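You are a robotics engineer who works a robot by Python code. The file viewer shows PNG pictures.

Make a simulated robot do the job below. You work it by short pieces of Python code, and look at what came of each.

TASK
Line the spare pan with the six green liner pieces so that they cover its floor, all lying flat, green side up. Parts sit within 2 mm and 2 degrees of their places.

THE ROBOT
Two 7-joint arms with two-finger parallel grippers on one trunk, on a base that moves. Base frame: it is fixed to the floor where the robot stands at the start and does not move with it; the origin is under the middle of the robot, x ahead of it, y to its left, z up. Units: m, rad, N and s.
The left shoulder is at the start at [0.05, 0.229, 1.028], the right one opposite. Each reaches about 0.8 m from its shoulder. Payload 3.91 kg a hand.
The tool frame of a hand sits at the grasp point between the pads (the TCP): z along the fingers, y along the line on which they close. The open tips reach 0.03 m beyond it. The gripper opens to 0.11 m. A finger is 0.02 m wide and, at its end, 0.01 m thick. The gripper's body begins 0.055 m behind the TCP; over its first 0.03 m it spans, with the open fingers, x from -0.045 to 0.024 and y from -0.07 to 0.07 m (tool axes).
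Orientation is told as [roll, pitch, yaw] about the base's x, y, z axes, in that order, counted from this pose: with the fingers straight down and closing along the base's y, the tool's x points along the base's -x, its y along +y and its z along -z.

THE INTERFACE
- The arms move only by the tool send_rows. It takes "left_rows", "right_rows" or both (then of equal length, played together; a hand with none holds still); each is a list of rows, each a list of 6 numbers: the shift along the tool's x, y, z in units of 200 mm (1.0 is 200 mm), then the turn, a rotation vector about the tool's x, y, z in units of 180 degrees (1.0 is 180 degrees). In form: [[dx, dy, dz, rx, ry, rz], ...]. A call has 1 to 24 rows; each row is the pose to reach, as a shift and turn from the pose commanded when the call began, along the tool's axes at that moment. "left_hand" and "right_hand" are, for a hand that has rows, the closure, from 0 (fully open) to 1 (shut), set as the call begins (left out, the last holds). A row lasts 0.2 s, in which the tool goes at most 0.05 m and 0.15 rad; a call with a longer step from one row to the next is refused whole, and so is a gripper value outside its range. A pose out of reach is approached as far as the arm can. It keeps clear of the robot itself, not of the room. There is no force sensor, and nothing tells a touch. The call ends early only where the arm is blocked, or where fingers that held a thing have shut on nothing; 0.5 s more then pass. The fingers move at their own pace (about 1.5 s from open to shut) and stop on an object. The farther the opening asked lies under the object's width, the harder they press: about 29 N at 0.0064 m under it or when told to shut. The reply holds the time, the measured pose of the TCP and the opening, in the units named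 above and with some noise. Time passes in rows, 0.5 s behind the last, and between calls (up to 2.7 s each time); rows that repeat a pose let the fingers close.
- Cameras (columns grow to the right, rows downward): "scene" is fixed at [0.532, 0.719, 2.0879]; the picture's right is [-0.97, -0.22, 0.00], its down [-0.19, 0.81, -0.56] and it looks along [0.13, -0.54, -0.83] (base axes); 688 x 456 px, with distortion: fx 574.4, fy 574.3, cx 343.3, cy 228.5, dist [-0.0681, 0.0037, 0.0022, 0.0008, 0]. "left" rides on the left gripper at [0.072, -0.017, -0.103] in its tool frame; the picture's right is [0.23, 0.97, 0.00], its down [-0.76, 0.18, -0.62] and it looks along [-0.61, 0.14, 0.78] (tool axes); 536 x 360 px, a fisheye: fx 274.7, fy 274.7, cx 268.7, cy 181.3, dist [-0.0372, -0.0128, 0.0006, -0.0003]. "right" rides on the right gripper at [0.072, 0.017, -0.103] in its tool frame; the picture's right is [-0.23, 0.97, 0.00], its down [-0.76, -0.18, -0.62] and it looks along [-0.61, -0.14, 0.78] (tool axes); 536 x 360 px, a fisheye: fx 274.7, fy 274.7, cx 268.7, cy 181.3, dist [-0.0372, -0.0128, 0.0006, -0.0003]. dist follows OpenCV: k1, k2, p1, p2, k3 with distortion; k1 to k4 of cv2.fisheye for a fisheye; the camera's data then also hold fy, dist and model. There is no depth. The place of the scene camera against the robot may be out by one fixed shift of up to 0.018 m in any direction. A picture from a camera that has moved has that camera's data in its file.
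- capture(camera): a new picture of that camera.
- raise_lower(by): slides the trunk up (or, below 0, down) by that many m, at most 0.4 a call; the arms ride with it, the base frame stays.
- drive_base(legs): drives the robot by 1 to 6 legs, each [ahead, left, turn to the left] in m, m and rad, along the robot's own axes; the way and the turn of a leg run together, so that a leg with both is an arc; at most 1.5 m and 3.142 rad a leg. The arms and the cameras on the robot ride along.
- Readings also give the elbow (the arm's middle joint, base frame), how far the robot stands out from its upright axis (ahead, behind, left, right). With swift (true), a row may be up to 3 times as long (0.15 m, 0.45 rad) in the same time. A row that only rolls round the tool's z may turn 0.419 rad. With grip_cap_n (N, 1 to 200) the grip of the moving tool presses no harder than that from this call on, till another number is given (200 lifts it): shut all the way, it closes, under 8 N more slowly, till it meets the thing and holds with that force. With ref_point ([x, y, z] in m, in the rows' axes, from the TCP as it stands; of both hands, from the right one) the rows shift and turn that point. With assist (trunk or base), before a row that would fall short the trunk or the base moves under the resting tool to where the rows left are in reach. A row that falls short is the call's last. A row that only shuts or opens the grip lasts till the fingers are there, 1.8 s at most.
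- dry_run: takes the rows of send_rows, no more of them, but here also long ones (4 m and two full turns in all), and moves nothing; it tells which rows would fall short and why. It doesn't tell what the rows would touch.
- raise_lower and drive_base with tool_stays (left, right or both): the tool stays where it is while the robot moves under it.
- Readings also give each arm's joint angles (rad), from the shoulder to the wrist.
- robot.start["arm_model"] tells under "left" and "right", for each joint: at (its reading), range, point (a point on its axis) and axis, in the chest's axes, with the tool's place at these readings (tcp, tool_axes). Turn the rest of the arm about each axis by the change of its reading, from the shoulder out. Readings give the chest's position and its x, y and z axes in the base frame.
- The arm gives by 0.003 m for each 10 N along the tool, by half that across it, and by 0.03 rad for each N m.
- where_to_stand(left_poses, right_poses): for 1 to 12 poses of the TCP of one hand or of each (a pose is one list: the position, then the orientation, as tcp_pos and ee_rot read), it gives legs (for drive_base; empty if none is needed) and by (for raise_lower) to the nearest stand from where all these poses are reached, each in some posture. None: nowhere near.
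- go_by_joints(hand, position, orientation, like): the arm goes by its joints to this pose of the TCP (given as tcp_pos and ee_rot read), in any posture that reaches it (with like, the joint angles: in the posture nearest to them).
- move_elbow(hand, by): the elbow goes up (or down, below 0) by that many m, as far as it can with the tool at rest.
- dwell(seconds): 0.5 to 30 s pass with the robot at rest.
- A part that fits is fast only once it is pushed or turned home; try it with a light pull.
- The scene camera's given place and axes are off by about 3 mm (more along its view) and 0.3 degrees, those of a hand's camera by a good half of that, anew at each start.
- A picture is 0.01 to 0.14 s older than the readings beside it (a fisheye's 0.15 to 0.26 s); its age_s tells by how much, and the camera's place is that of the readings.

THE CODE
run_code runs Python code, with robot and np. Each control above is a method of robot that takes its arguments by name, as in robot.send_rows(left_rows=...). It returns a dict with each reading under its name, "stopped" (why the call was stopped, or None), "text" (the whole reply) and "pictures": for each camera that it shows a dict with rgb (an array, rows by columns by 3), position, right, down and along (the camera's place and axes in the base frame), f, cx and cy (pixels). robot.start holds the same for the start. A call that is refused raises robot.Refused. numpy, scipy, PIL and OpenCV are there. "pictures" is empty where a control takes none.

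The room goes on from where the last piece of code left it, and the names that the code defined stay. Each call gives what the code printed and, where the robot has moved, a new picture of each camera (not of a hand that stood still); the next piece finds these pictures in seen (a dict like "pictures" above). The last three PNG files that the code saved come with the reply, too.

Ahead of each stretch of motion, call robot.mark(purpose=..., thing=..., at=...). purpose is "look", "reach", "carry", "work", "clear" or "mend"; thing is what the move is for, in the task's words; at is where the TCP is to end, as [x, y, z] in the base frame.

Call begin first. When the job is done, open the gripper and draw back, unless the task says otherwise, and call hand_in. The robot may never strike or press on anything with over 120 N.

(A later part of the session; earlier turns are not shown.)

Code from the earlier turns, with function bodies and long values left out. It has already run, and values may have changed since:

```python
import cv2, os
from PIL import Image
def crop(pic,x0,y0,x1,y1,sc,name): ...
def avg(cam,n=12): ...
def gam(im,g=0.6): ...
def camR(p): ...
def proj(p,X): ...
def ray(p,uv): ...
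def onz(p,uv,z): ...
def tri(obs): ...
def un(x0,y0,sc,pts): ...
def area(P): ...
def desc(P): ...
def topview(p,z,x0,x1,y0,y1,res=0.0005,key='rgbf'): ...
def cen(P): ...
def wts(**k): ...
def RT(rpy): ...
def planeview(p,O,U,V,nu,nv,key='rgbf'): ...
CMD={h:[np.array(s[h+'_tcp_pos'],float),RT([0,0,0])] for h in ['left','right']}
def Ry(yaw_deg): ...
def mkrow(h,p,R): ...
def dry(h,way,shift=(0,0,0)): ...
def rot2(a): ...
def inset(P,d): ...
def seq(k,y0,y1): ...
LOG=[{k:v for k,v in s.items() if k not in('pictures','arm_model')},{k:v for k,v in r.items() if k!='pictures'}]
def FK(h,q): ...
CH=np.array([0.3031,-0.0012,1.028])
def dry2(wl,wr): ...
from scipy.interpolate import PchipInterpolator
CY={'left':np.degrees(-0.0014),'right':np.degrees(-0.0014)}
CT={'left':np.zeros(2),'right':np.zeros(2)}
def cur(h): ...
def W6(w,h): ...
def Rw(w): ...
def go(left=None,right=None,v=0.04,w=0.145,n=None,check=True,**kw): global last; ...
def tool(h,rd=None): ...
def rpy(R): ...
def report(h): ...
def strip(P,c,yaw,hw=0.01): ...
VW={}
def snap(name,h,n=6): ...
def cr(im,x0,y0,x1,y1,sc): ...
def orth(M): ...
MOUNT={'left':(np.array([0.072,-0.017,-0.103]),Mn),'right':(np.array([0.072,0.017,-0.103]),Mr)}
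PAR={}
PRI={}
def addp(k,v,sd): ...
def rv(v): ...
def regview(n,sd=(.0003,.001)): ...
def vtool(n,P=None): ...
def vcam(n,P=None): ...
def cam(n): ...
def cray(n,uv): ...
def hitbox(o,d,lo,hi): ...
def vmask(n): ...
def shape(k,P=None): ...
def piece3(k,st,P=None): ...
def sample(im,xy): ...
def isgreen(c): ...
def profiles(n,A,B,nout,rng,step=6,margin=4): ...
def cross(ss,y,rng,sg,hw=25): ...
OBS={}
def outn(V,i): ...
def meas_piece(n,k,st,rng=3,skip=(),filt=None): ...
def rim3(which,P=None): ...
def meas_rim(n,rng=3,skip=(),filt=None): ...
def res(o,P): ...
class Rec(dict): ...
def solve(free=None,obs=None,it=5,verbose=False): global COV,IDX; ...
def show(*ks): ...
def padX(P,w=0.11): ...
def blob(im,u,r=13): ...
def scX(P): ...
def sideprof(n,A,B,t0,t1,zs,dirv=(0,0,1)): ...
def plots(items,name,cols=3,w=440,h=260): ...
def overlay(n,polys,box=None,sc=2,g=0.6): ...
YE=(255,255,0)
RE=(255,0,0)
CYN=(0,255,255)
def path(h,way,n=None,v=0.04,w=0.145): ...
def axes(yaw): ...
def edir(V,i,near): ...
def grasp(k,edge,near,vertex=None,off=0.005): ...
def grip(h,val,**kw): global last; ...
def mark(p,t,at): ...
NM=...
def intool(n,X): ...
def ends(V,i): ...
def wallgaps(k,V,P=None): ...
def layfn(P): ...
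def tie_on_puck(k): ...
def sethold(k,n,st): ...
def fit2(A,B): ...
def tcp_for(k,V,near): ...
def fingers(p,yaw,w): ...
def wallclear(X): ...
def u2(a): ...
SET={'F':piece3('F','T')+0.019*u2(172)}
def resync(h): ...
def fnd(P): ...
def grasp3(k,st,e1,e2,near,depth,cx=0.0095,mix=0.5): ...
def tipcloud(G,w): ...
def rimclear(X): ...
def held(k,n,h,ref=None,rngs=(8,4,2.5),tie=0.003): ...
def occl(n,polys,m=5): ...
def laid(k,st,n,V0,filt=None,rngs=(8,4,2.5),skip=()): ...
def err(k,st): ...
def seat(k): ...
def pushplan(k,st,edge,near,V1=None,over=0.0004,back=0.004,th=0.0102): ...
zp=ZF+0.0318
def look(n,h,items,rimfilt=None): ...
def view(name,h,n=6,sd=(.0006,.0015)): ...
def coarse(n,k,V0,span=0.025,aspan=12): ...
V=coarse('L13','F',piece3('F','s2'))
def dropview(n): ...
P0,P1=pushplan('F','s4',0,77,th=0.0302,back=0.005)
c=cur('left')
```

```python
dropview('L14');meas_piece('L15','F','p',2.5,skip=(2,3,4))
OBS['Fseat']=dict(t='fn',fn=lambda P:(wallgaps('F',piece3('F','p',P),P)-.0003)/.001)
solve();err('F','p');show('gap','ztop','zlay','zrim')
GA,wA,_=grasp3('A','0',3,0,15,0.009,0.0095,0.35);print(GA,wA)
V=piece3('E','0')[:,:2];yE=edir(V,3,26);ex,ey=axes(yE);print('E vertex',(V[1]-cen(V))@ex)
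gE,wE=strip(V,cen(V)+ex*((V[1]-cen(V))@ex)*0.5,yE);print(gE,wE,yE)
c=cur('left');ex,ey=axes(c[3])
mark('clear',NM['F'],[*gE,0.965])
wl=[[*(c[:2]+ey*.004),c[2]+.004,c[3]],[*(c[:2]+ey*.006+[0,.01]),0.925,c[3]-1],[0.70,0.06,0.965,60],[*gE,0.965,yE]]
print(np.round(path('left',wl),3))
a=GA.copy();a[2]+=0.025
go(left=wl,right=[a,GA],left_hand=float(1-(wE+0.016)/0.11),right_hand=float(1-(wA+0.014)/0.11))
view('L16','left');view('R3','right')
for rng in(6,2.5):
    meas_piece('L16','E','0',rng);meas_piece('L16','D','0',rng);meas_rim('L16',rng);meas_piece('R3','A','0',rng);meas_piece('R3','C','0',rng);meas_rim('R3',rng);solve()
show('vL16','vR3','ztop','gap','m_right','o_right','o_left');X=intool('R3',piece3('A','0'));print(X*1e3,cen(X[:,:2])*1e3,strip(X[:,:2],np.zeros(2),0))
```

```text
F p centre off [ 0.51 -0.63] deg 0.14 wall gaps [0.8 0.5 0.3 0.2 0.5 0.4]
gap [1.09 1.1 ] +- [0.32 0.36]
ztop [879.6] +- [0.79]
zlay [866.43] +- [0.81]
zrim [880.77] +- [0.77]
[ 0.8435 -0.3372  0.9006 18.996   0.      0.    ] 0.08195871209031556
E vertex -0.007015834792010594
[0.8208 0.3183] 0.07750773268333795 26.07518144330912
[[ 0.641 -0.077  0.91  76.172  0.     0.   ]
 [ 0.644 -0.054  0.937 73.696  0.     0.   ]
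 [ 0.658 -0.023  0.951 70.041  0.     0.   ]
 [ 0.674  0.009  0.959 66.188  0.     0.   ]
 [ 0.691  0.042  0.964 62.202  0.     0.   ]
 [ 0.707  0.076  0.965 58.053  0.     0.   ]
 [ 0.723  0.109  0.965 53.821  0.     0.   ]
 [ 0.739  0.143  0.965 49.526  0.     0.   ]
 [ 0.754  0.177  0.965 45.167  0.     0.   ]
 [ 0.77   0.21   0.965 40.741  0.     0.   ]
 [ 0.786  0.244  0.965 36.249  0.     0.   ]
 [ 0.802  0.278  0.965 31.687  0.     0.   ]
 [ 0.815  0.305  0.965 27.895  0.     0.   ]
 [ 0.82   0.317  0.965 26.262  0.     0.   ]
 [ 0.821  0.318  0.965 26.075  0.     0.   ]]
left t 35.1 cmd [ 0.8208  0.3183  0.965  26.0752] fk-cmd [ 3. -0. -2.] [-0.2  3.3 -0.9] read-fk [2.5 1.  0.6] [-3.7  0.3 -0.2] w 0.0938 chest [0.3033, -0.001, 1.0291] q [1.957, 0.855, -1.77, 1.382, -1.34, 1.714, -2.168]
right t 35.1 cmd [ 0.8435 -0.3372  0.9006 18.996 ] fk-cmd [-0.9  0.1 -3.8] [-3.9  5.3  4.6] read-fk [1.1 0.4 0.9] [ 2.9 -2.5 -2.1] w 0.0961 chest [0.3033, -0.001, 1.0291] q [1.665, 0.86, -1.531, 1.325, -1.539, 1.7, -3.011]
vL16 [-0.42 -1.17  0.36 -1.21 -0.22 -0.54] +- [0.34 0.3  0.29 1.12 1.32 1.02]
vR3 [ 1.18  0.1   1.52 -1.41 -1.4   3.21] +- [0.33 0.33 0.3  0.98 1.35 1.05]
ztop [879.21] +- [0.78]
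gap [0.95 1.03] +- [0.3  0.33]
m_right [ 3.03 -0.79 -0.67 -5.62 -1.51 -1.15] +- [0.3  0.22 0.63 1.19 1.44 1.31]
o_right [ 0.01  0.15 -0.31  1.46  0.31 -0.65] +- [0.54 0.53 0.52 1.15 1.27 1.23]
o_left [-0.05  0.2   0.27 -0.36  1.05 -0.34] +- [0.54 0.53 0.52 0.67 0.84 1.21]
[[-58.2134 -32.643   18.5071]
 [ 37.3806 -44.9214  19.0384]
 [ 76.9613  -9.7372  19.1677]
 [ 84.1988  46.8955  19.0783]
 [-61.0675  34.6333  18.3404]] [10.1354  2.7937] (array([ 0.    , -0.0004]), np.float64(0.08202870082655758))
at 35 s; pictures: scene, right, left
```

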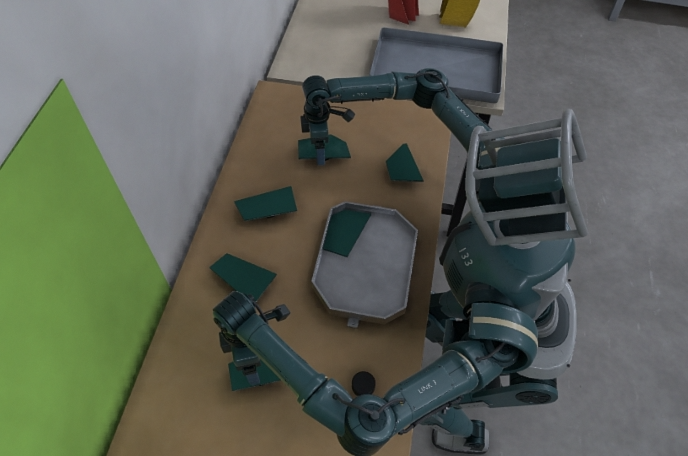

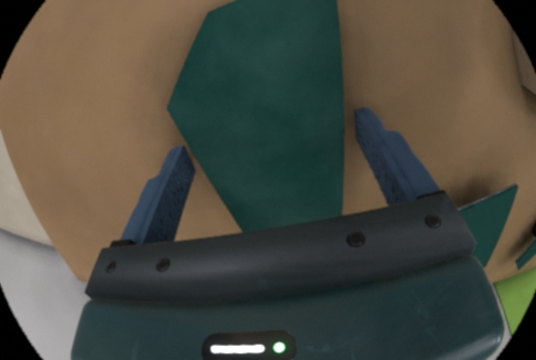

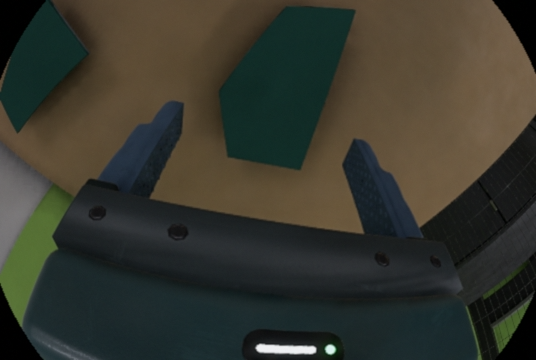

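```python
PRI['vR3']=(np.zeros(6),np.array([.001]*3+[.002]*3));PRI['vL16']=PRI['vR3']
def view(name,h,n=6,sd=(.001,.002)):
    snap(name,h,n);regview(name,sd);vmask(name)
solve();sethold('A','R3','0')
def step(h,w,n,**kw):
    global last
    w=W6(w,h);row=[float(a) for a in mkrow(h,w[:3],Rw(w))]
    r=robot.send_rows(**{h+'_rows':[row]*n},**kw);CMD[h]=[w[:3].copy(),Rw(w)];CY[h]=w[3];CT[h]=w[4:].copy()
    last={k:x for k,x in r.items() if k!='pictures'}; last['cmd']={h:cur(h) for h in CMD}; LOG.append(last)
    if r['stopped']: print('STOPPED',r['text']);raise Exception('stopped')
    report(h)
mark('reach',NM['A'],GA)
step('right',cur('right')+[0,0,.002,0,0,0],3,right_hand=1.0,grip_cap_n=15)
X=held('A','R4','right')
```

```text
right t 36.0 cmd [ 0.8435 -0.3372  0.9026 18.996 ] fk-cmd [-0.   0.6 -3.3] [-2.7  3.   3.8] read-fk [1.1 1.  0.1] [ 1.8 -0.2 -1.4] w 0.0814 chest [0.3033, -0.0011, 1.0291] q [1.669, 0.857, -1.529, 1.321, -1.538, 1.703, -3.011]
R4 in tool [[-57.5, -32.9, 20.0], [38.0, -45.1, 20.5], [77.6, -9.9, 20.4], [84.8, 46.6, 20.1], [-60.4, 34.4, 19.6]] 
 change [[0.7, -0.2, 1.4], [0.7, -0.2, 1.4], [0.7, -0.2, 1.2], [0.7, -0.2, 1.1], [0.7, -0.2, 1.2]] n 52 rms 0.42328901074592606
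at 36 s; pictures: scene, right
```

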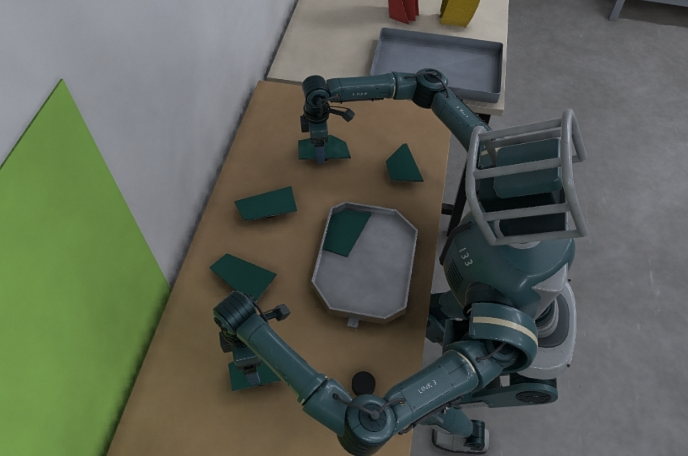

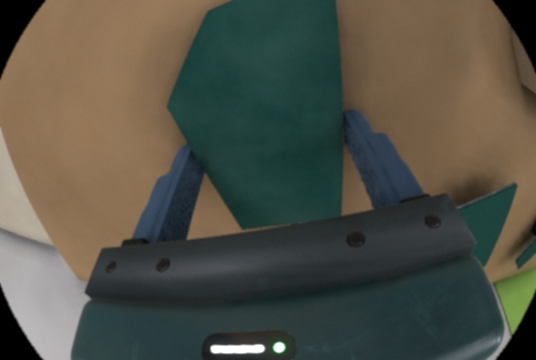

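```python
sethold('A','R4','R4')
SET['A']=piece3('A','T')+0.0185*u2(-8)
t,y=tcp_for('A',SET['A'],-95);print(t,y,wallclear(SET['A']),wallclear(np.vstack(fingers(t,y,0.0875))))
c=cur('right')
mark('carry',NM['A'],[*t,0.892])
wr=[[c[0]-.003,c[1]+.002,0.92,c[3]-2],[c[0]-.022,c[1]+.03,0.936,c[3]-12],[t[0]+.025,t[1]-.035,0.932,y+10],[*t,0.92,y]]
go(right=wr,v=0.028,w=0.13)
X=held('A','R5','right')
for rng in(5,2.5):
    meas_rim('R5',rng,filt=occl('R5',[piece3('A','R5')]));solve()
show('vR5','zrim','gap');print((piece3('A','R5')-SET['A'])*1e3)
Image.fromarray(overlay('R5',[(piece3('A','R5'),YE),(rim3('out'),RE),(rim3('in'),CYN),(piece3('F','p'),YE)],(0,0,536,280),2.5)).save('a.png')
```

```text
[0.5908 0.0541] -95.72298527257269 [185.8 154.5 101.   19.2  15.2   4.   39.  104.6] [205.4 202.  129.5   4.   27.   65.4  91.2 106.5]
right t 40.4 cmd [  0.5908   0.0541   0.92   -95.723 ] fk-cmd [-2.5 -0.3 -0.7] [ 1.9  5.9 -0.2] read-fk [ 0.7  0.4 -0.1] [ 0.4 -2.2 -0.1] w 0.081 chest [0.3038, 0.0009, 1.028] q [1.874, 0.098, -1.548, 1.939, -1.265, 1.508, 0.363]
R5 in tool [[-57.7, -32.3, 20.1], [37.8, -44.8, 20.0], [77.4, -9.7, 19.9], [84.8, 46.9, 19.7], [-60.5, 35.0, 20.0]] 
 change [[-0.2, 0.6, 0.1], [-0.2, 0.3, -0.5], [-0.2, 0.3, -0.6], [-0.0, 0.2, -0.4], [-0.1, 0.6, 0.4]] n 43 rms 0.49742841189431936
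vR5 [ 1.68 -0.53  0.03 -2.65 -0.38  4.73] +- [0.47 0.42 0.37 1.61 1.77 1.31]
zrim [880.85] +- [0.77]
gap [0.96 1.04] +- [0.3  0.33]
[[-0.0992 -1.0288 32.8049]
 [-0.7937 -1.0723 32.7896]
 [-1.0656 -0.8083 32.6753]
 [-1.082  -0.4057 32.5197]
 [-0.043  -0.5682 32.6256]]
at 40 s; pictures: scene, right, a.png
```

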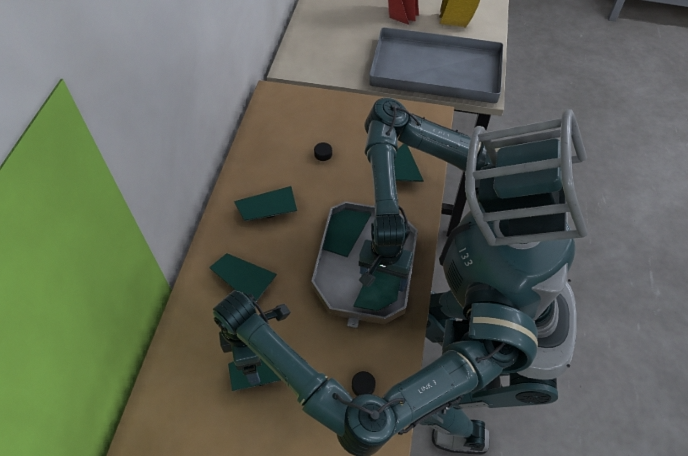

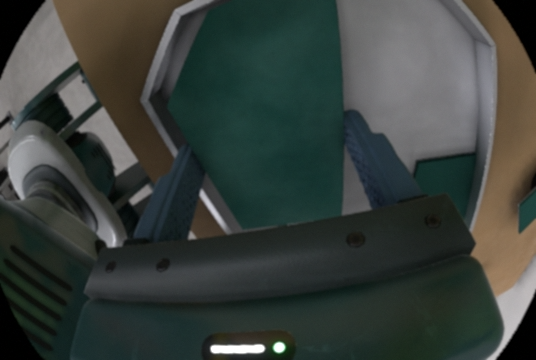

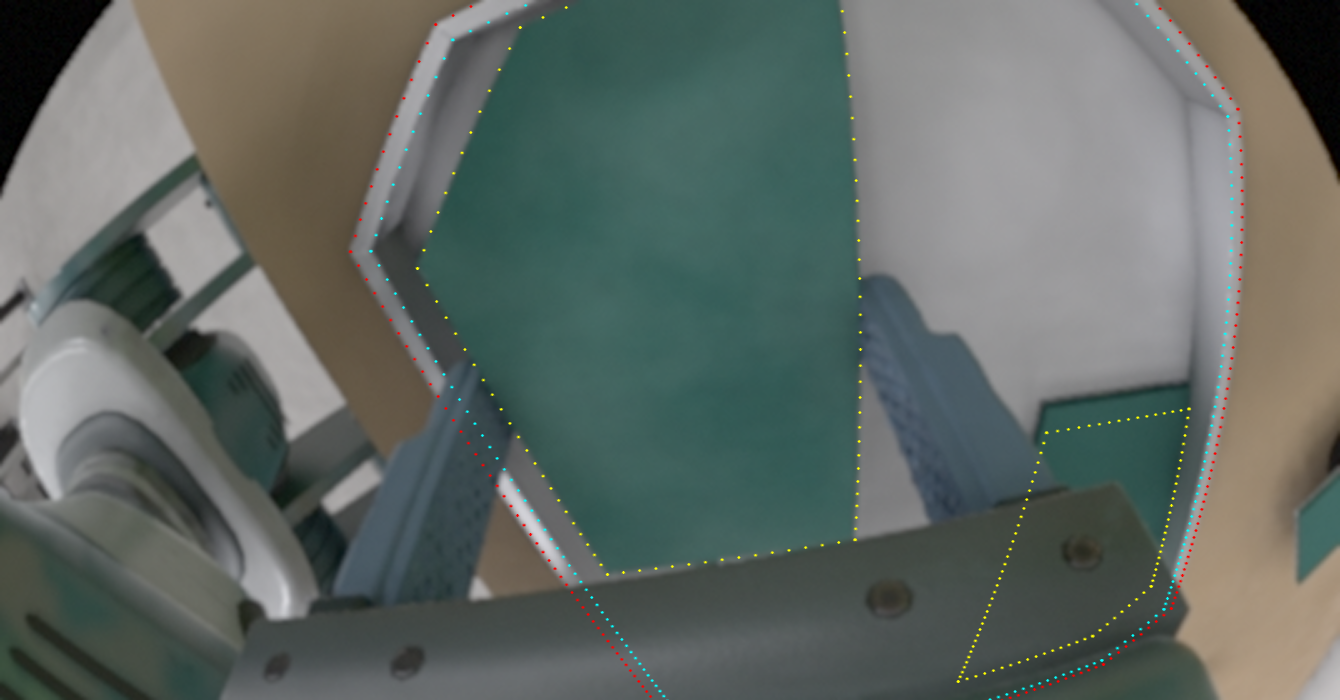

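```python
def sview(n):
    q=avg('scene',8);q['h']='scene';VW[n]=q;vmask(n)
sview('S2')
V=coarse('S2','F',piece3('F','p'));laid('F','m','S2',V,rngs=(3,2.5));laid('F','m','R5',V,rngs=(4,2.5),skip=(2,3,4));err('F','m')
Image.fromarray(overlay('S2',[(piece3('F','m'),YE),(piece3('F','p'),RE),(rim3('in'),CYN)],(300,190,430,330),8)).save('a.png')
Image.fromarray(overlay('R5',[(piece3('F','m'),YE),(rim3('in'),CYN)],(390,120,510,230),8)).save('b.png')
Image.fromarray(overlay('L15',[(piece3('F','p'),YE),(rim3('in'),CYN)],(40,0,260,220),5,0.45)).save('c.png')
```

```text
coarse (np.float64(225.8), np.float64(0.0), array([0.  , 0.01]))
F m centre off [ 2.12 10.13] deg -0.19 wall gaps [-1.6 -1.3  7.1  7.2 11.  11.3]
at 40 s; pictures: a.png, b.png, c.png
```

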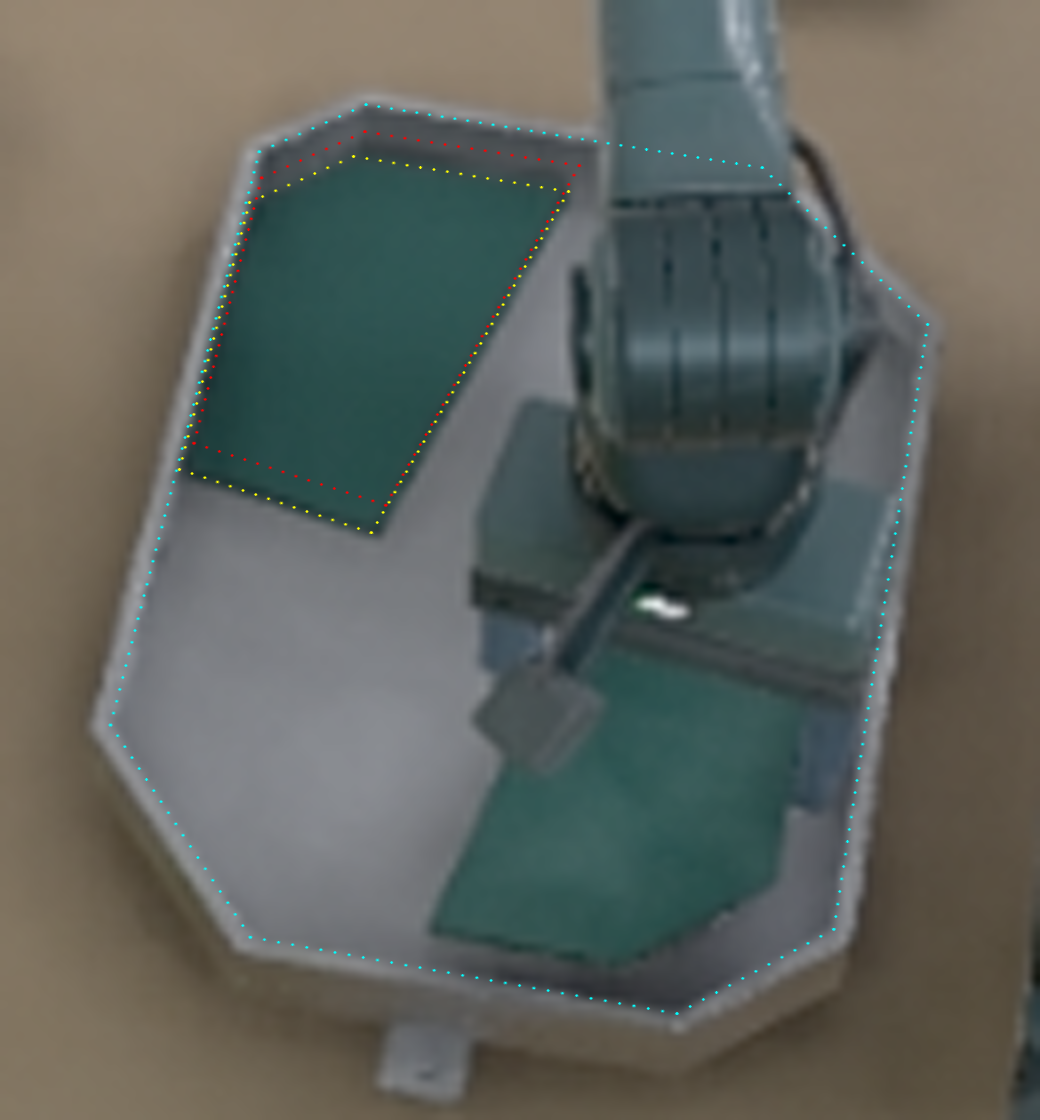

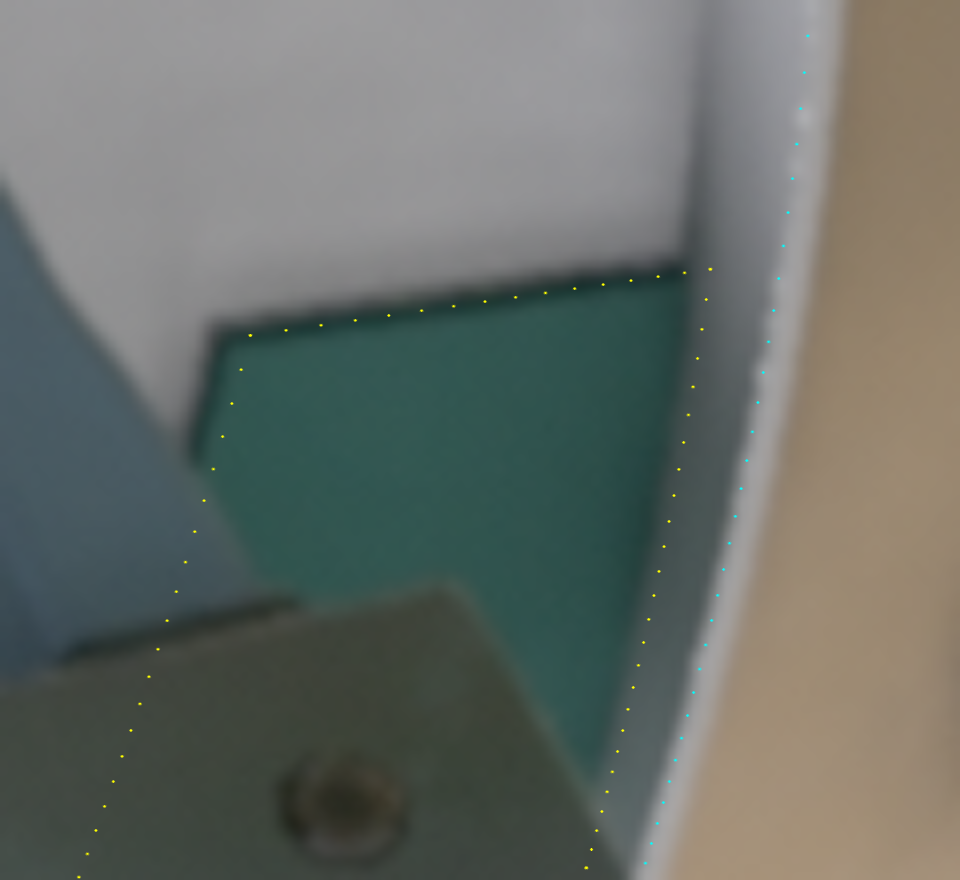

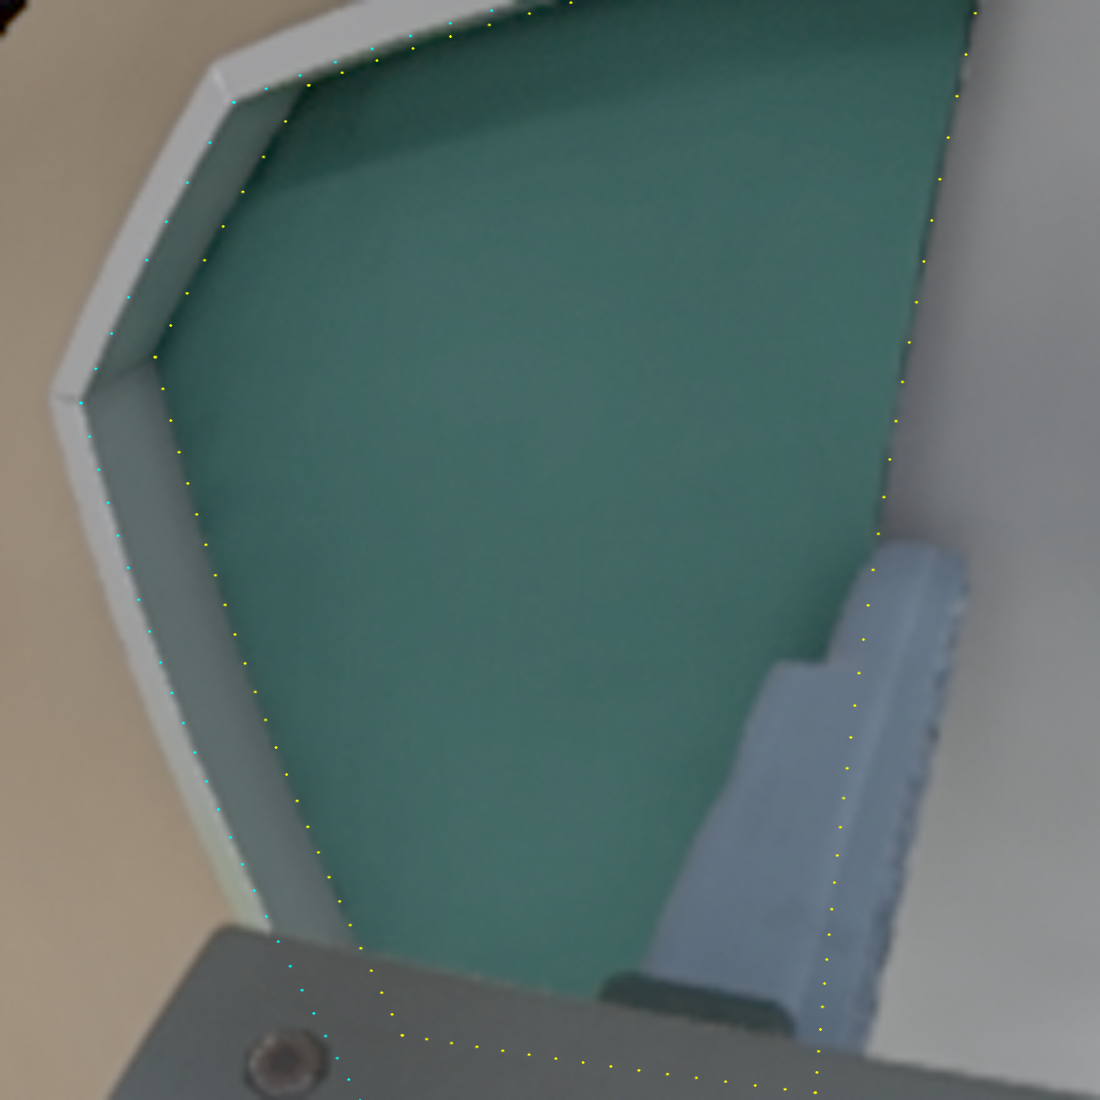

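```python
def meas_piece(n,k,st,rng=3,skip=(),filt=None):
    V=piece3(k,st); c,_=vcam(n); E=[];U=[];SD=[];F=[]; fl=st!='0' and len(PAR['p'+k+st])==3
    for i in range(len(V)):
        if i in skip: continue
        no=outn(V,i); dv=c-V[i]; facing=dv@no/abs(dv[2])
        for x,u,nn,ss,pr in profiles(n,V[i],V[(i+1)%len(V)],no,rng,margin=3):
            if filt is not None and not filt(x,i): continue
            if fl:
                xr=x+(c-x)*(PAR['zrim'][0]-x[2])/(c[2]-x[2])
                if wallclear(xr[None]).min()<2.5 or wallclear(x[None]).min()<3: continue
                o=pr[-12:].mean(0); r_=cross(ss,pr[:,0]*(o[1]+o[2])/o[0]-pr[:,1]-pr[:,2],rng,1,hw=30)
            else: r_=cross(ss,pr@[.6,.3,.1],rng,1,hw=20)
            if r_ is None or r_[2]<8 or not isgreen(pr[r_[1]-30]) or isgreen(pr[r_[1]+30]): continue
            E.append(i);U.append(u+nn*r_[0]);F.append((facing>0)*(0.6 if fl else 1.));SD.append(0.7 if facing>0.05 else (0.3 if fl else 0.2))
    if E: OBS[n,k]=dict(t='piece',n=n,k=k,st=st,e=np.array(E),uv=np.array(U),r=cray(n,U),sd=np.array(SD),f=np.array(F))
    else: OBS.pop((n,k),None)
laid('F','m','S2',V,rngs=(3,2.5));laid('F','m','R5',V,rngs=(4,2.5),skip=(2,3,4));err('F','m');meas_piece('L11','F','s',2.5);meas_piece('L15','F','p',2.5);solve();show('zlay','zrim');err('F','m');err('F','p')
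ZF=PAR['zrim'][0]-0.020
go(right=[[t[0]+.001,t[1]+.0003,ZF+0.032,y]],v=0.011)
grip('right',1-0.087/0.11)
look('R6','right',[('A','s',SET['A']),('F','m',None)]);print(intool('R6',piece3('A','s'))*1e3,len(OBS['R6','A']['e']))
```

```text
F m centre off [0.36 9.25] deg 0.01 wall gaps [ 0.4  0.3  7.6  7.6 10.2 10.3]
zlay [865.87] +- [0.8]
zrim [880.9] +- [0.77]
F m centre off [0.54 8.95] deg 0.04 wall gaps [ 0.3  0.2  7.3  7.3 10.  10. ]
F p centre off [ 0.79 -0.56] deg 0.07 wall gaps [ 0.4  0.2  0.  -0.   0.5  0.5]
right t 41.6 cmd [  0.5918   0.0544   0.8929 -95.723 ] fk-cmd [-2.  -0.  -0.4] [0.7 4.9 1.1] read-fk [ 1.2  1.4 -0. ] [-0.3 -0.9 -1.5] w 0.081 chest [0.3038, 0.001, 1.028] q [1.833, 0.091, -1.6, 1.953, -1.325, 1.468, 0.372]
right t 42.2 cmd [  0.5918   0.0544   0.8929 -95.723 ] fk-cmd [-2.   0.2 -0. ] [1.7 4.7 1.4] read-fk [ 1.2  1.2 -0.4] [-1.3 -0.7 -1.7] w 0.0871 chest [0.3038, 0.001, 1.028] q [1.833, 0.091, -1.599, 1.953, -1.325, 1.468, 0.372]
vR6 [ 0.42 -0.21 -0.8  -1.37  1.89 -0.12] +- [0.42 0.38 0.31 1.57 1.55 1.44]
zrim [880.89] +- [0.76]
zlay [865.85] +- [0.8]
gap [0.95 1.1 ] +- [0.3  0.32]
A s centre off [18.2  -2.35] deg 0.28 wall gaps [19.4 18.9 15.1 14.8  3.8  3.5]
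F m centre off [0.5 8.9] deg -0.02 wall gaps [ 0.2  0.2  7.2  7.2  9.8 10. ]
[[-57.4998 -32.2074  26.0697]
 [ 37.9176 -44.8235  26.1288]
 [ 77.5867  -9.7015  25.801 ]
 [ 84.9902  46.9843  25.3021]
 [-60.2396  34.9449  25.4849]] 59
at 42 s; pictures: scene, right, a.png
```

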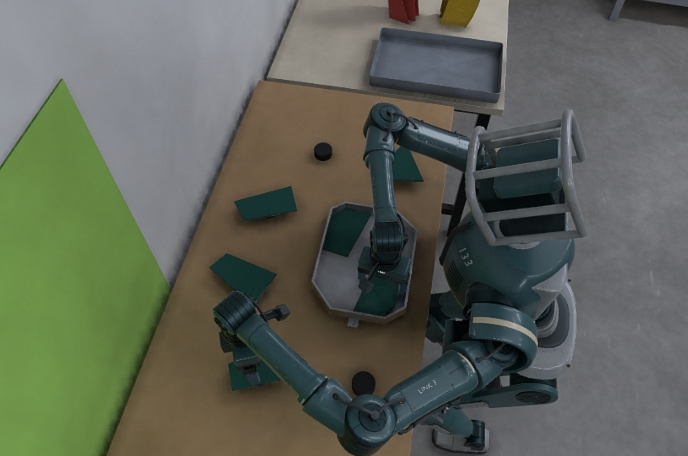

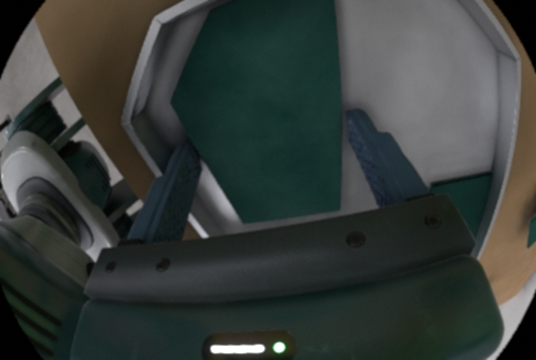

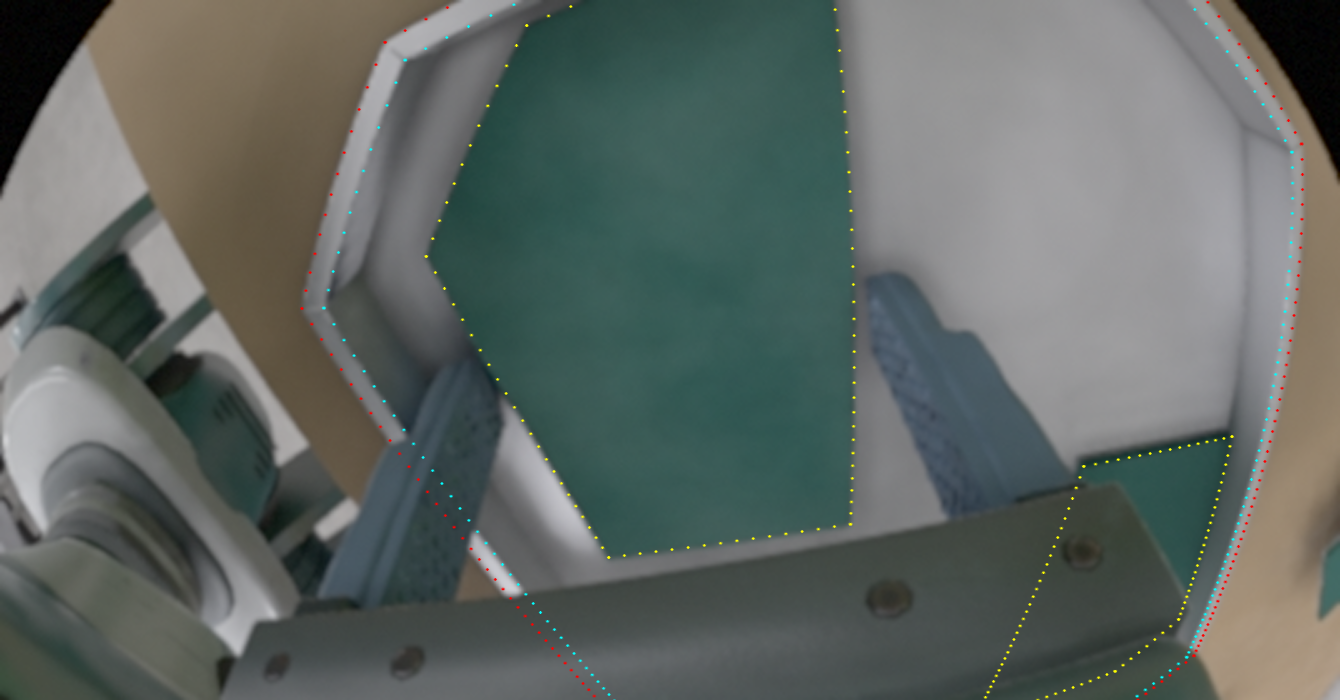

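```python
zp=ZF+0.0313
def offs(h,n=None):
    p,R=tool(h);p=p+PAR['o_'+h][:3]
    if n: p=p+0.5*PAR['v'+n][:3]
    return p-CMD[h][0]
def to_push(h,k,P0):
    c=cur(h);mark('reach',NM[k],[*P0[:2],zp+0.009])
    go(**{h:[[c[0],c[1],zp+0.013,c[3]]]},n=2)
    go(**{h:[[P0[0],P0[1],zp+0.010,P0[2]]],h+'_hand':1.0},n=6,grip_cap_n=200)
def do_push(h,k,P0,P1,o,v=0.006,purpose='work'):
    assert last[h+'_gripper_width']<0.003
    a=P0[:2]-o[:2];b=P1[:2]-o[:2];d=(b-a)/np.linalg.norm(b-a);z=zp-o[2]
    mark(purpose,NM[k],[*P1[:2],zp])
    go(**{h:[[*a,z+0.003,P0[2]],[*(a+d*.002),z,P0[2]],[*b,z,P1[2]]]},v=v)
P0,P1=pushplan('A','s',3,-100,back=0.005);print(P0,P1)
to_push('right','A',P0)
look('R7','right',[('A','s2',piece3('A','s')),('F','m',None)])
o=offs('right','R7');print(o)
assert np.abs(piece3('A','s2')-piece3('A','s')).max()<0.0015 and len(OBS['R7','A']['e'])>35
do_push('right','A',P0,P1,o*0.7)
look('R8','right',[('A','p',seat('A')),('F','m',None)]);print(intool('R8',piece3('A','p'))*1e3)
```

```text
[   0.6463    0.0562 -100.4144] [   0.6219    0.06   -100.6956]
right t 42.8 cmd [  0.5918   0.0544   0.9052 -95.723 ] fk-cmd [-2.3 -0.  -1.2] [1.4 6.3 0.7] read-fk [1.  1.5 0.9] [-1.  -2.3 -1. ] w 0.0871 chest [0.3038, 0.001, 1.028] q [1.848, 0.094, -1.576, 1.946, -1.3, 1.487, 0.367]
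right t 44.3 cmd [   0.6463    0.0562    0.9022 -100.4144] fk-cmd [-2.1  0.  -1.2] [-2.6  3.4  9.8] read-fk [ 0.8  0.9 -0.3] [ 0.3  1.1 -3.2] w 0.0 chest [0.3038, 0.001, 1.028] q [1.824, 0.106, -1.609, 1.784, -1.323, 1.51, 0.265]
vR7 [-0.27  0.06 -0.98  1.74  0.26 -2.5 ] +- [0.39 0.36 0.3  1.48 1.43 1.18]
zrim [880.92] +- [0.76]
zlay [865.87] +- [0.79]
gap [0.91 1.19] +- [0.29 0.32]
A s2 centre off [17.94 -2.46] deg 0.28 wall gaps [19.1 18.5 14.9 14.8  3.9  3.5]
F m centre off [0.42 9.01] deg -0.04 wall gaps [ 0.2  0.3  7.3  7.3  9.9 10.1]
[-0.0021  0.0002 -0.0022]
right t 46.0 cmd [   0.6234    0.0599    0.8937 -100.6956] fk-cmd [-2.2 -0.3 -1.4] [-1.6  1.9  3.7] read-fk [1.9 0.2 0.4] [-2.3 -1.1 -3.2] w 0.0 chest [0.3038, 0.001, 1.028] q [1.82, 0.089, -1.614, 1.85, -1.335, 1.485, 0.356]
vR8 [ 2.34 -0.48 -0.74 -0.25  0.42 -1.75] +- [0.38 0.34 0.28 1.46 1.48 1.16]
zrim [880.99] +- [0.76]
zlay [865.94] +- [0.79]
gap [0.89 1.21] +- [0.29 0.32]
A p centre off [1.09 0.39] deg 0.01 wall gaps [2.  1.9 1.4 1.4 0.5 0.4]
F m centre off [0.39 9.02] deg -0.05 wall gaps [ 0.2  0.3  7.3  7.3  9.9 10.1]
[[-71.1568 -77.09    25.5799]
 [ 22.8484 -97.4537  25.4607]
 [ 65.2916 -65.6409  25.251 ]
 [ 77.3906  -9.8396  25.0137]
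 [-68.3941  -9.9532  25.319 ]]
at 46 s; pictures: scene, right, a.png
```

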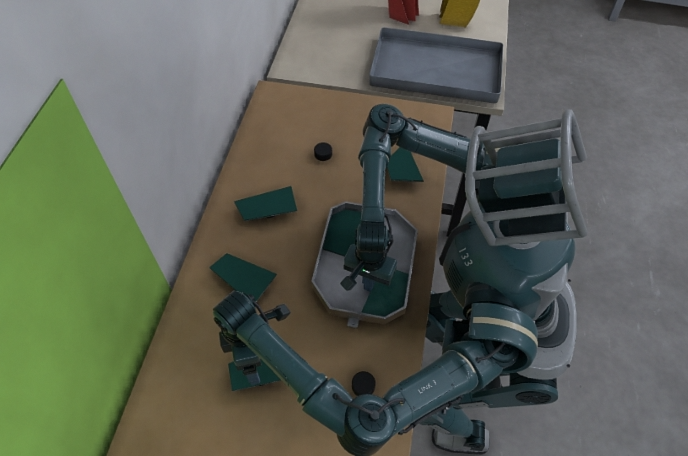

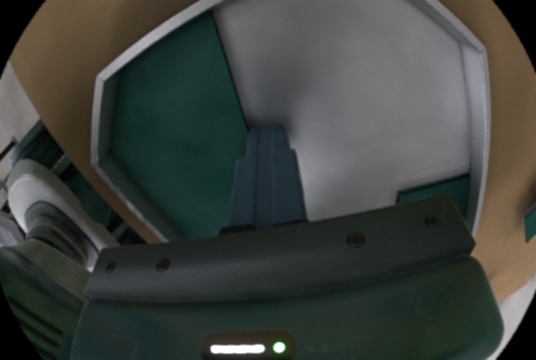

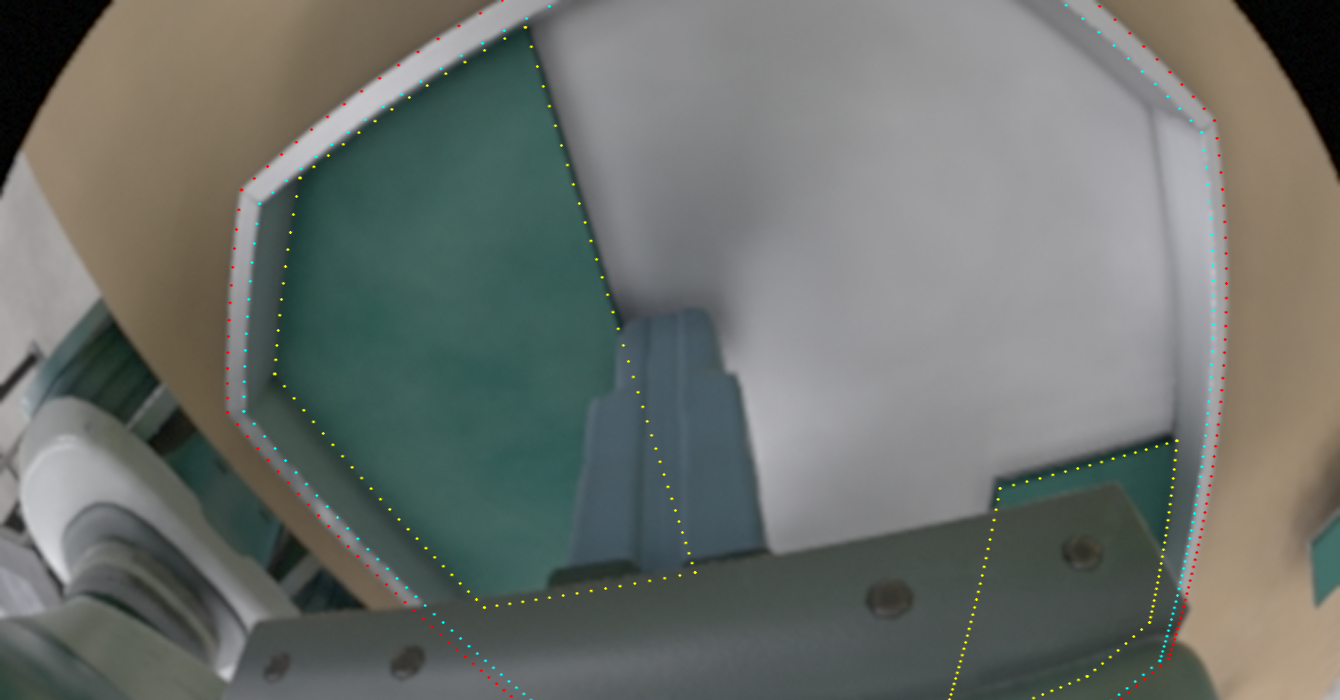

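```python
look('R9','right',[('A','p2',piece3('A','p'))]);print(VW['R9']['position'],VW['R8']['position'],VW['R9']['age_s'],VW['R9']['reading'])
for n in ['R3','R4','R5','R6','R7','R8','L7','L10','L11','L13','L15','L16']:
    h=VW[n]['h'];p,R=VW[n]['T'];print(n,np.round((VW[n]['position']-p-R@MOUNT[h][0])*1e3,1),np.round((np.array(VW[n]['rd'][h+'_tcp_pos'])-p)*1e3,1),np.round((np.array(VW[n]['rd']['chest position'])-CH)*1e3,1),np.round(PAR['v'+n]*1e3,1),VW[n]['age_s'])
```

```text
vR9 [ 2.09 -0.46 -0.69 -0.3   0.35 -1.59] +- [0.36 0.32 0.27 1.42 1.45 1.13]
zrim [881.05] +- [0.76]
zlay [866.] +- [0.79]
gap [0.87 1.22] +- [0.29 0.32]
A p2 centre off [1.12 0.39] deg 0.04 wall gaps [2.  1.9 1.4 1.4 0.5 0.4]
[0.6525 0.1284 0.9956] [0.6525 0.1284 0.9956] 0.191 {'stopped': None, 'text': 'taken', 'taken': ''}
R3 [1.5 1.  1.6] [1.1 0.4 0.9] [0.2 0.2 1.1] [ 1.2  0.4  2.  -2.4 -0.9  4.4] 0.203
R4 [0.7 0.3 0.1] [1.1 1.  0.1] [0.2 0.1 1.1] [ 0.  0.  0. -0. -0. -0.] 0.199
R5 [ 0.5  1.9 -0.6] [ 0.7  0.4 -0.1] [0.7 2.1 0. ] [ 1.2 -0.4  0.2 -2.7 -1.   5.6] 0.198
R6 [2.3 0.1 0.3] [ 1.2  1.2 -0.4] [0.7 2.2 0. ] [-0.1 -0.2 -0.7 -1.8  1.3  0.7] 0.207
R7 [2.1 1.6 0.5] [ 0.8  0.9 -0.3] [0.7 2.2 0. ] [-0.8  0.1 -0.9  1.9  0.1 -2.1] 0.198
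R8 [1.3 0.9 0.4] [1.9 0.2 0.4] [0.7 2.2 0. ] [ 2.1 -0.5 -0.7 -0.2  0.3 -1.6] 0.191
L7 [2.1 1.6 2.3] [1.1 0.8 0.6] [0.2 0.1 0.8] [ 0.2  0.6  1.   0.3  1.2 -0.6] 0.196
L10 [2.3 2.6 1.6] [0.8 1.2 2.8] [0.3 0.1 1.2] [0.4 0.3 1.  0.  0.3 1.9] 0.197
L11 [0.3 1.5 2. ] [-0.1  0.6  1.9] [0.2 0.  1.3] [-0.   0.   0.2  1.5  1.3 -0.4] 0.171
L13 [1.7 2.9 1. ] [0.7 0.9 0.9] [0.1 0.2 0.7] [0. 0. 0. 0. 0. 0.] 0.198
L15 [-0.   1.4  1.6] [0.  2.2 0.8] [0.1 0.2 0.8] [-0.2 -0.7 -0.6 -0.   0.3 -1.5] 0.187
L16 [0.9 1.  2.9] [2.5 1.  0.6] [0.2 0.2 1.1] [-0.5 -1.4  0.5 -1.  -0.4 -0.4] 0.173
at 46 s; pictures: a.png
```

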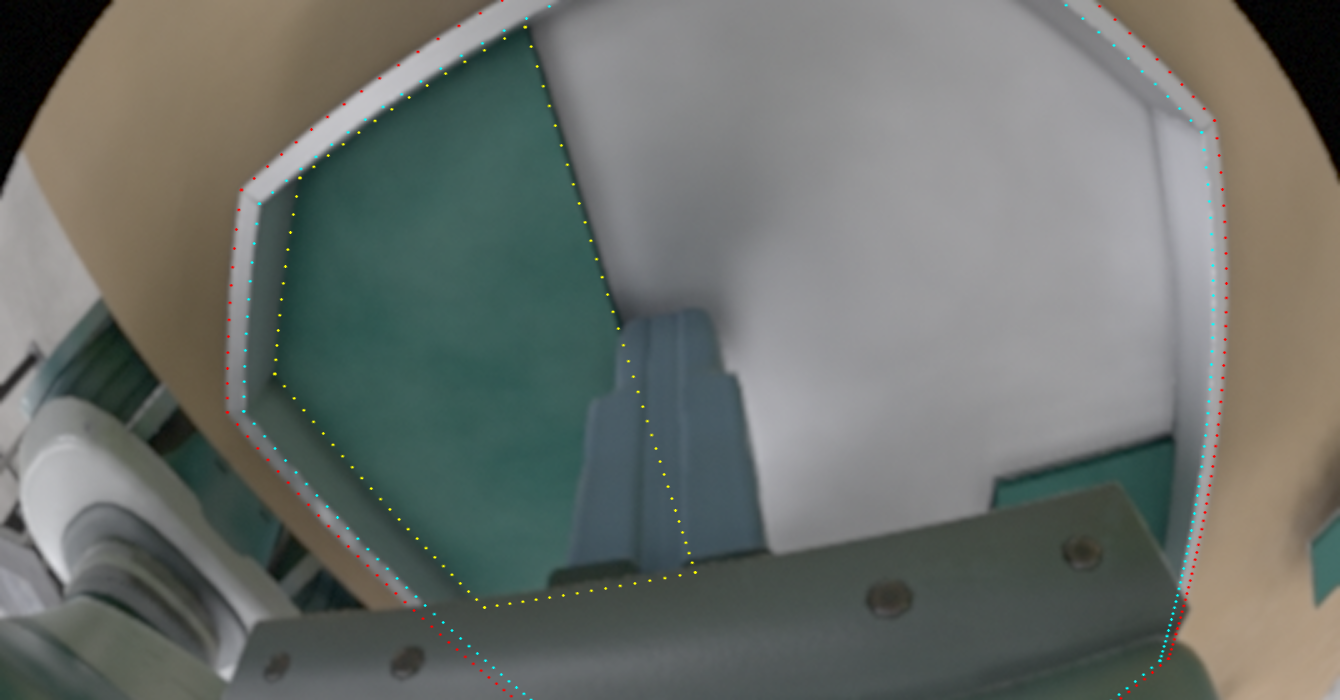

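```python
dropview('R9')
def path(h,way,n=None,v=0.04,w=0.145):
    Q=np.array([cur(h)]+[W6(a,h) for a in way])
    cost=lambda D: np.maximum(np.linalg.norm(D[:,:3],axis=1)/v,np.abs(np.radians(D[:,3]))/w)+1e-9
    u=np.r_[0,np.cumsum(cost(np.diff(Q,axis=0)))]
    f=PchipInterpolator(u,Q); uu=np.linspace(0,u[-1],800); D=f(uu); c=np.r_[0,np.cumsum(cost(np.diff(D,axis=0)))]
    if n is None: n=max(3,int(np.ceil(c[-1]+3.1)))
    sp=np.ones(n)
    if n>=6: sp[0]=0.55; sp[-4:]=[.85,.42,.08,.01]
    elif n==5: sp[:]=[.7,1,.5,.1,.01]
    elif n==4: sp[:]=[1,.8,.15,.02]
    elif n==3: sp[:]=[1,.3,.03]
    elif n==2: sp[-1]=0.15
    t=np.cumsum(sp)/sp.sum()*c[-1]
    return f(np.interp(t,c,uu))
c=cur('right');ex,ey=axes(c[3])
step('right',[*(c[:2]-ey*.0008),c[2],c[3]],1)
P0,P1=pushplan('F','m',1,-8,back=0.005,th=0.010);P0[2]-=90;P1[2]-=90;print(P0,P1)
o=np.array([-.0015,0,-.0015]);a=P0[:2]-o[:2];b=P1[:2]-o[:2];z=zp-o[2]
mark('mend',NM['F'],[*P1[:2],zp])
w1=[[*(c[:2]+ey*.012),z+.002,c[3]],[a[0]-.012,a[1]+.016,z+.003,P0[2]],[a[0],a[1]+.002,z,P0[2]]]
go(right=w1,v=0.025)
look('R10','right',[('A','f',seat('A')),('F','m',None)])
o=offs('right','R10');print(o)
```

```text
right t 46.5 cmd [   0.6226    0.0601    0.8937 -100.6956] fk-cmd [-1.5 -1.  -1.4] [-1.5  2.2 -0.3] read-fk [1.5 0.5 0.5] [-2.4 -1.4  0.8] w 0.0 chest [0.304, 0.001, 1.028] q [1.82, 0.091, -1.614, 1.852, -1.335, 1.485, 0.36]
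[  0.7103   0.0002 -98.2404] [  0.7109  -0.015  -98.1908]
right t 48.3 cmd [  0.7118   0.0022   0.8937 -98.2404] fk-cmd [-0.8  0.1 -3. ] [-1.   5.4 -2.8] read-fk [2.  1.2 1. ] [-0.6 -2.1 -1.6] w 0.0 chest [0.3036, -0.0006, 1.0292] q [1.789, 0.262, -1.653, 1.707, -1.36, 1.52, 0.005]
vR10 [-0.24  0.71  0.92  0.41  0.82  1.11] +- [0.35 0.5  0.47 1.88 1.81 1.14]
zrim [880.98] +- [0.76]
zlay [865.92] +- [0.79]
gap [0.89 1.19] +- [0.29 0.32]
A f centre off [-2.64  0.52] deg 0.16 wall gaps [-1.6 -1.9 -1.2 -1.3  0.3  0.1]
F m centre off [0.48 9.01] deg 0.1 wall gaps [0.3 0.1 7.3 7.2 9.9 9.9]
[-0.0007  0.0005 -0.003 ]
at 48 s; pictures: scene, right, a.png
```

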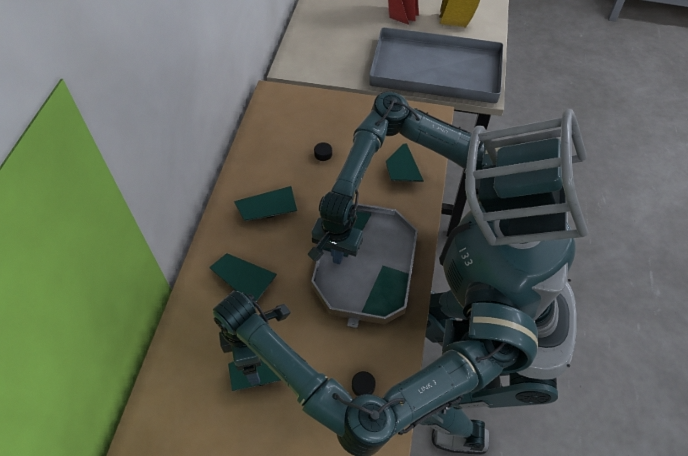

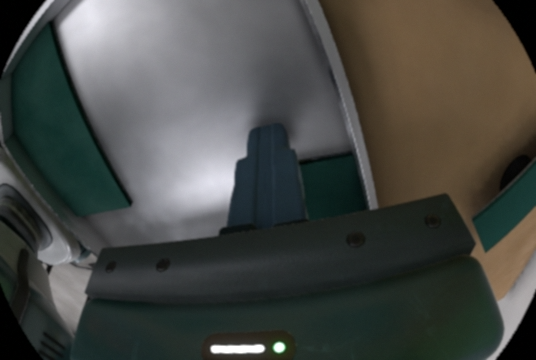

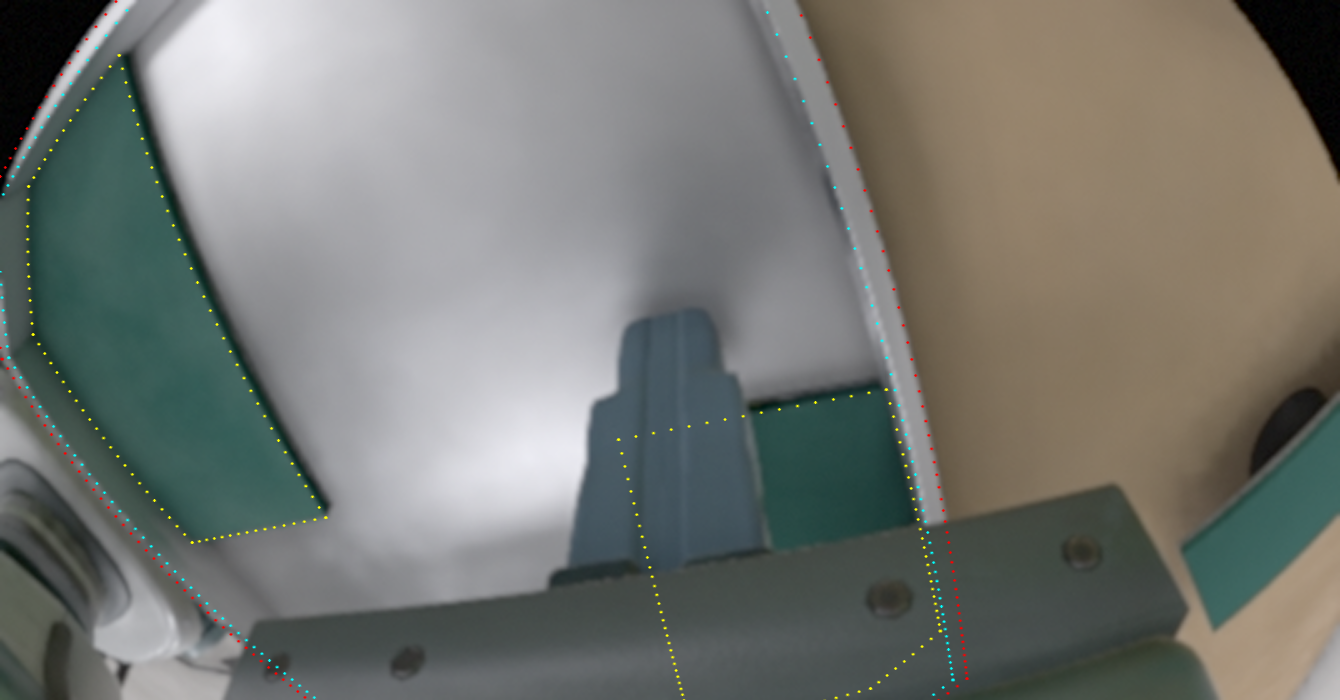

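```python
b=P1[:2]-o[:2]+[.0002,-.0003]
go(right=[[*b,zp+0.0025,P1[2]]],v=0.006)
look('R11','right',[('A','f',None),('F','f',seat('F'))]);print(intool('R11',piece3('F','f'))*1e3)
```

```text
right t 49.8 cmd [  0.7119  -0.0158   0.8947 -98.1908] fk-cmd [-2.3  1.2 -2.5] [1.7 4.8 3.3] read-fk [0.6 1.3 1.1] [-1.3 -1.9  2.5] w 0.0 chest [0.3037, -0.0004, 1.0292] q [1.792, 0.318, -1.651, 1.754, -1.361, 1.522, -0.01]
vR11 [-0.24  0.29  0.34 -0.43 -0.01  1.98] +- [0.33 0.47 0.41 1.61 1.7  1.08]
zrim [880.98] +- [0.76]
zlay [865.92] +- [0.79]
gap [0.91 1.18] +- [0.29 0.32]
A f centre off [-2.63  0.49] deg 0.14 wall gaps [-1.6 -1.9 -1.2 -1.2  0.3  0.2]
F f centre off [ 0.81 -1.36] deg 0.86 wall gaps [ 1.2 -0.5 -0.6 -1.2 -0.3 -1.2]
[[-155.7452  -30.1216   26.2314]
 [ -11.291   -18.1941   26.2668]
 [ -10.6564   45.9932   25.8155]
 [-113.3591   64.7266   25.5989]
 [-143.1049   40.063    25.7479]]
at 50 s; pictures: scene, right, a.png
```

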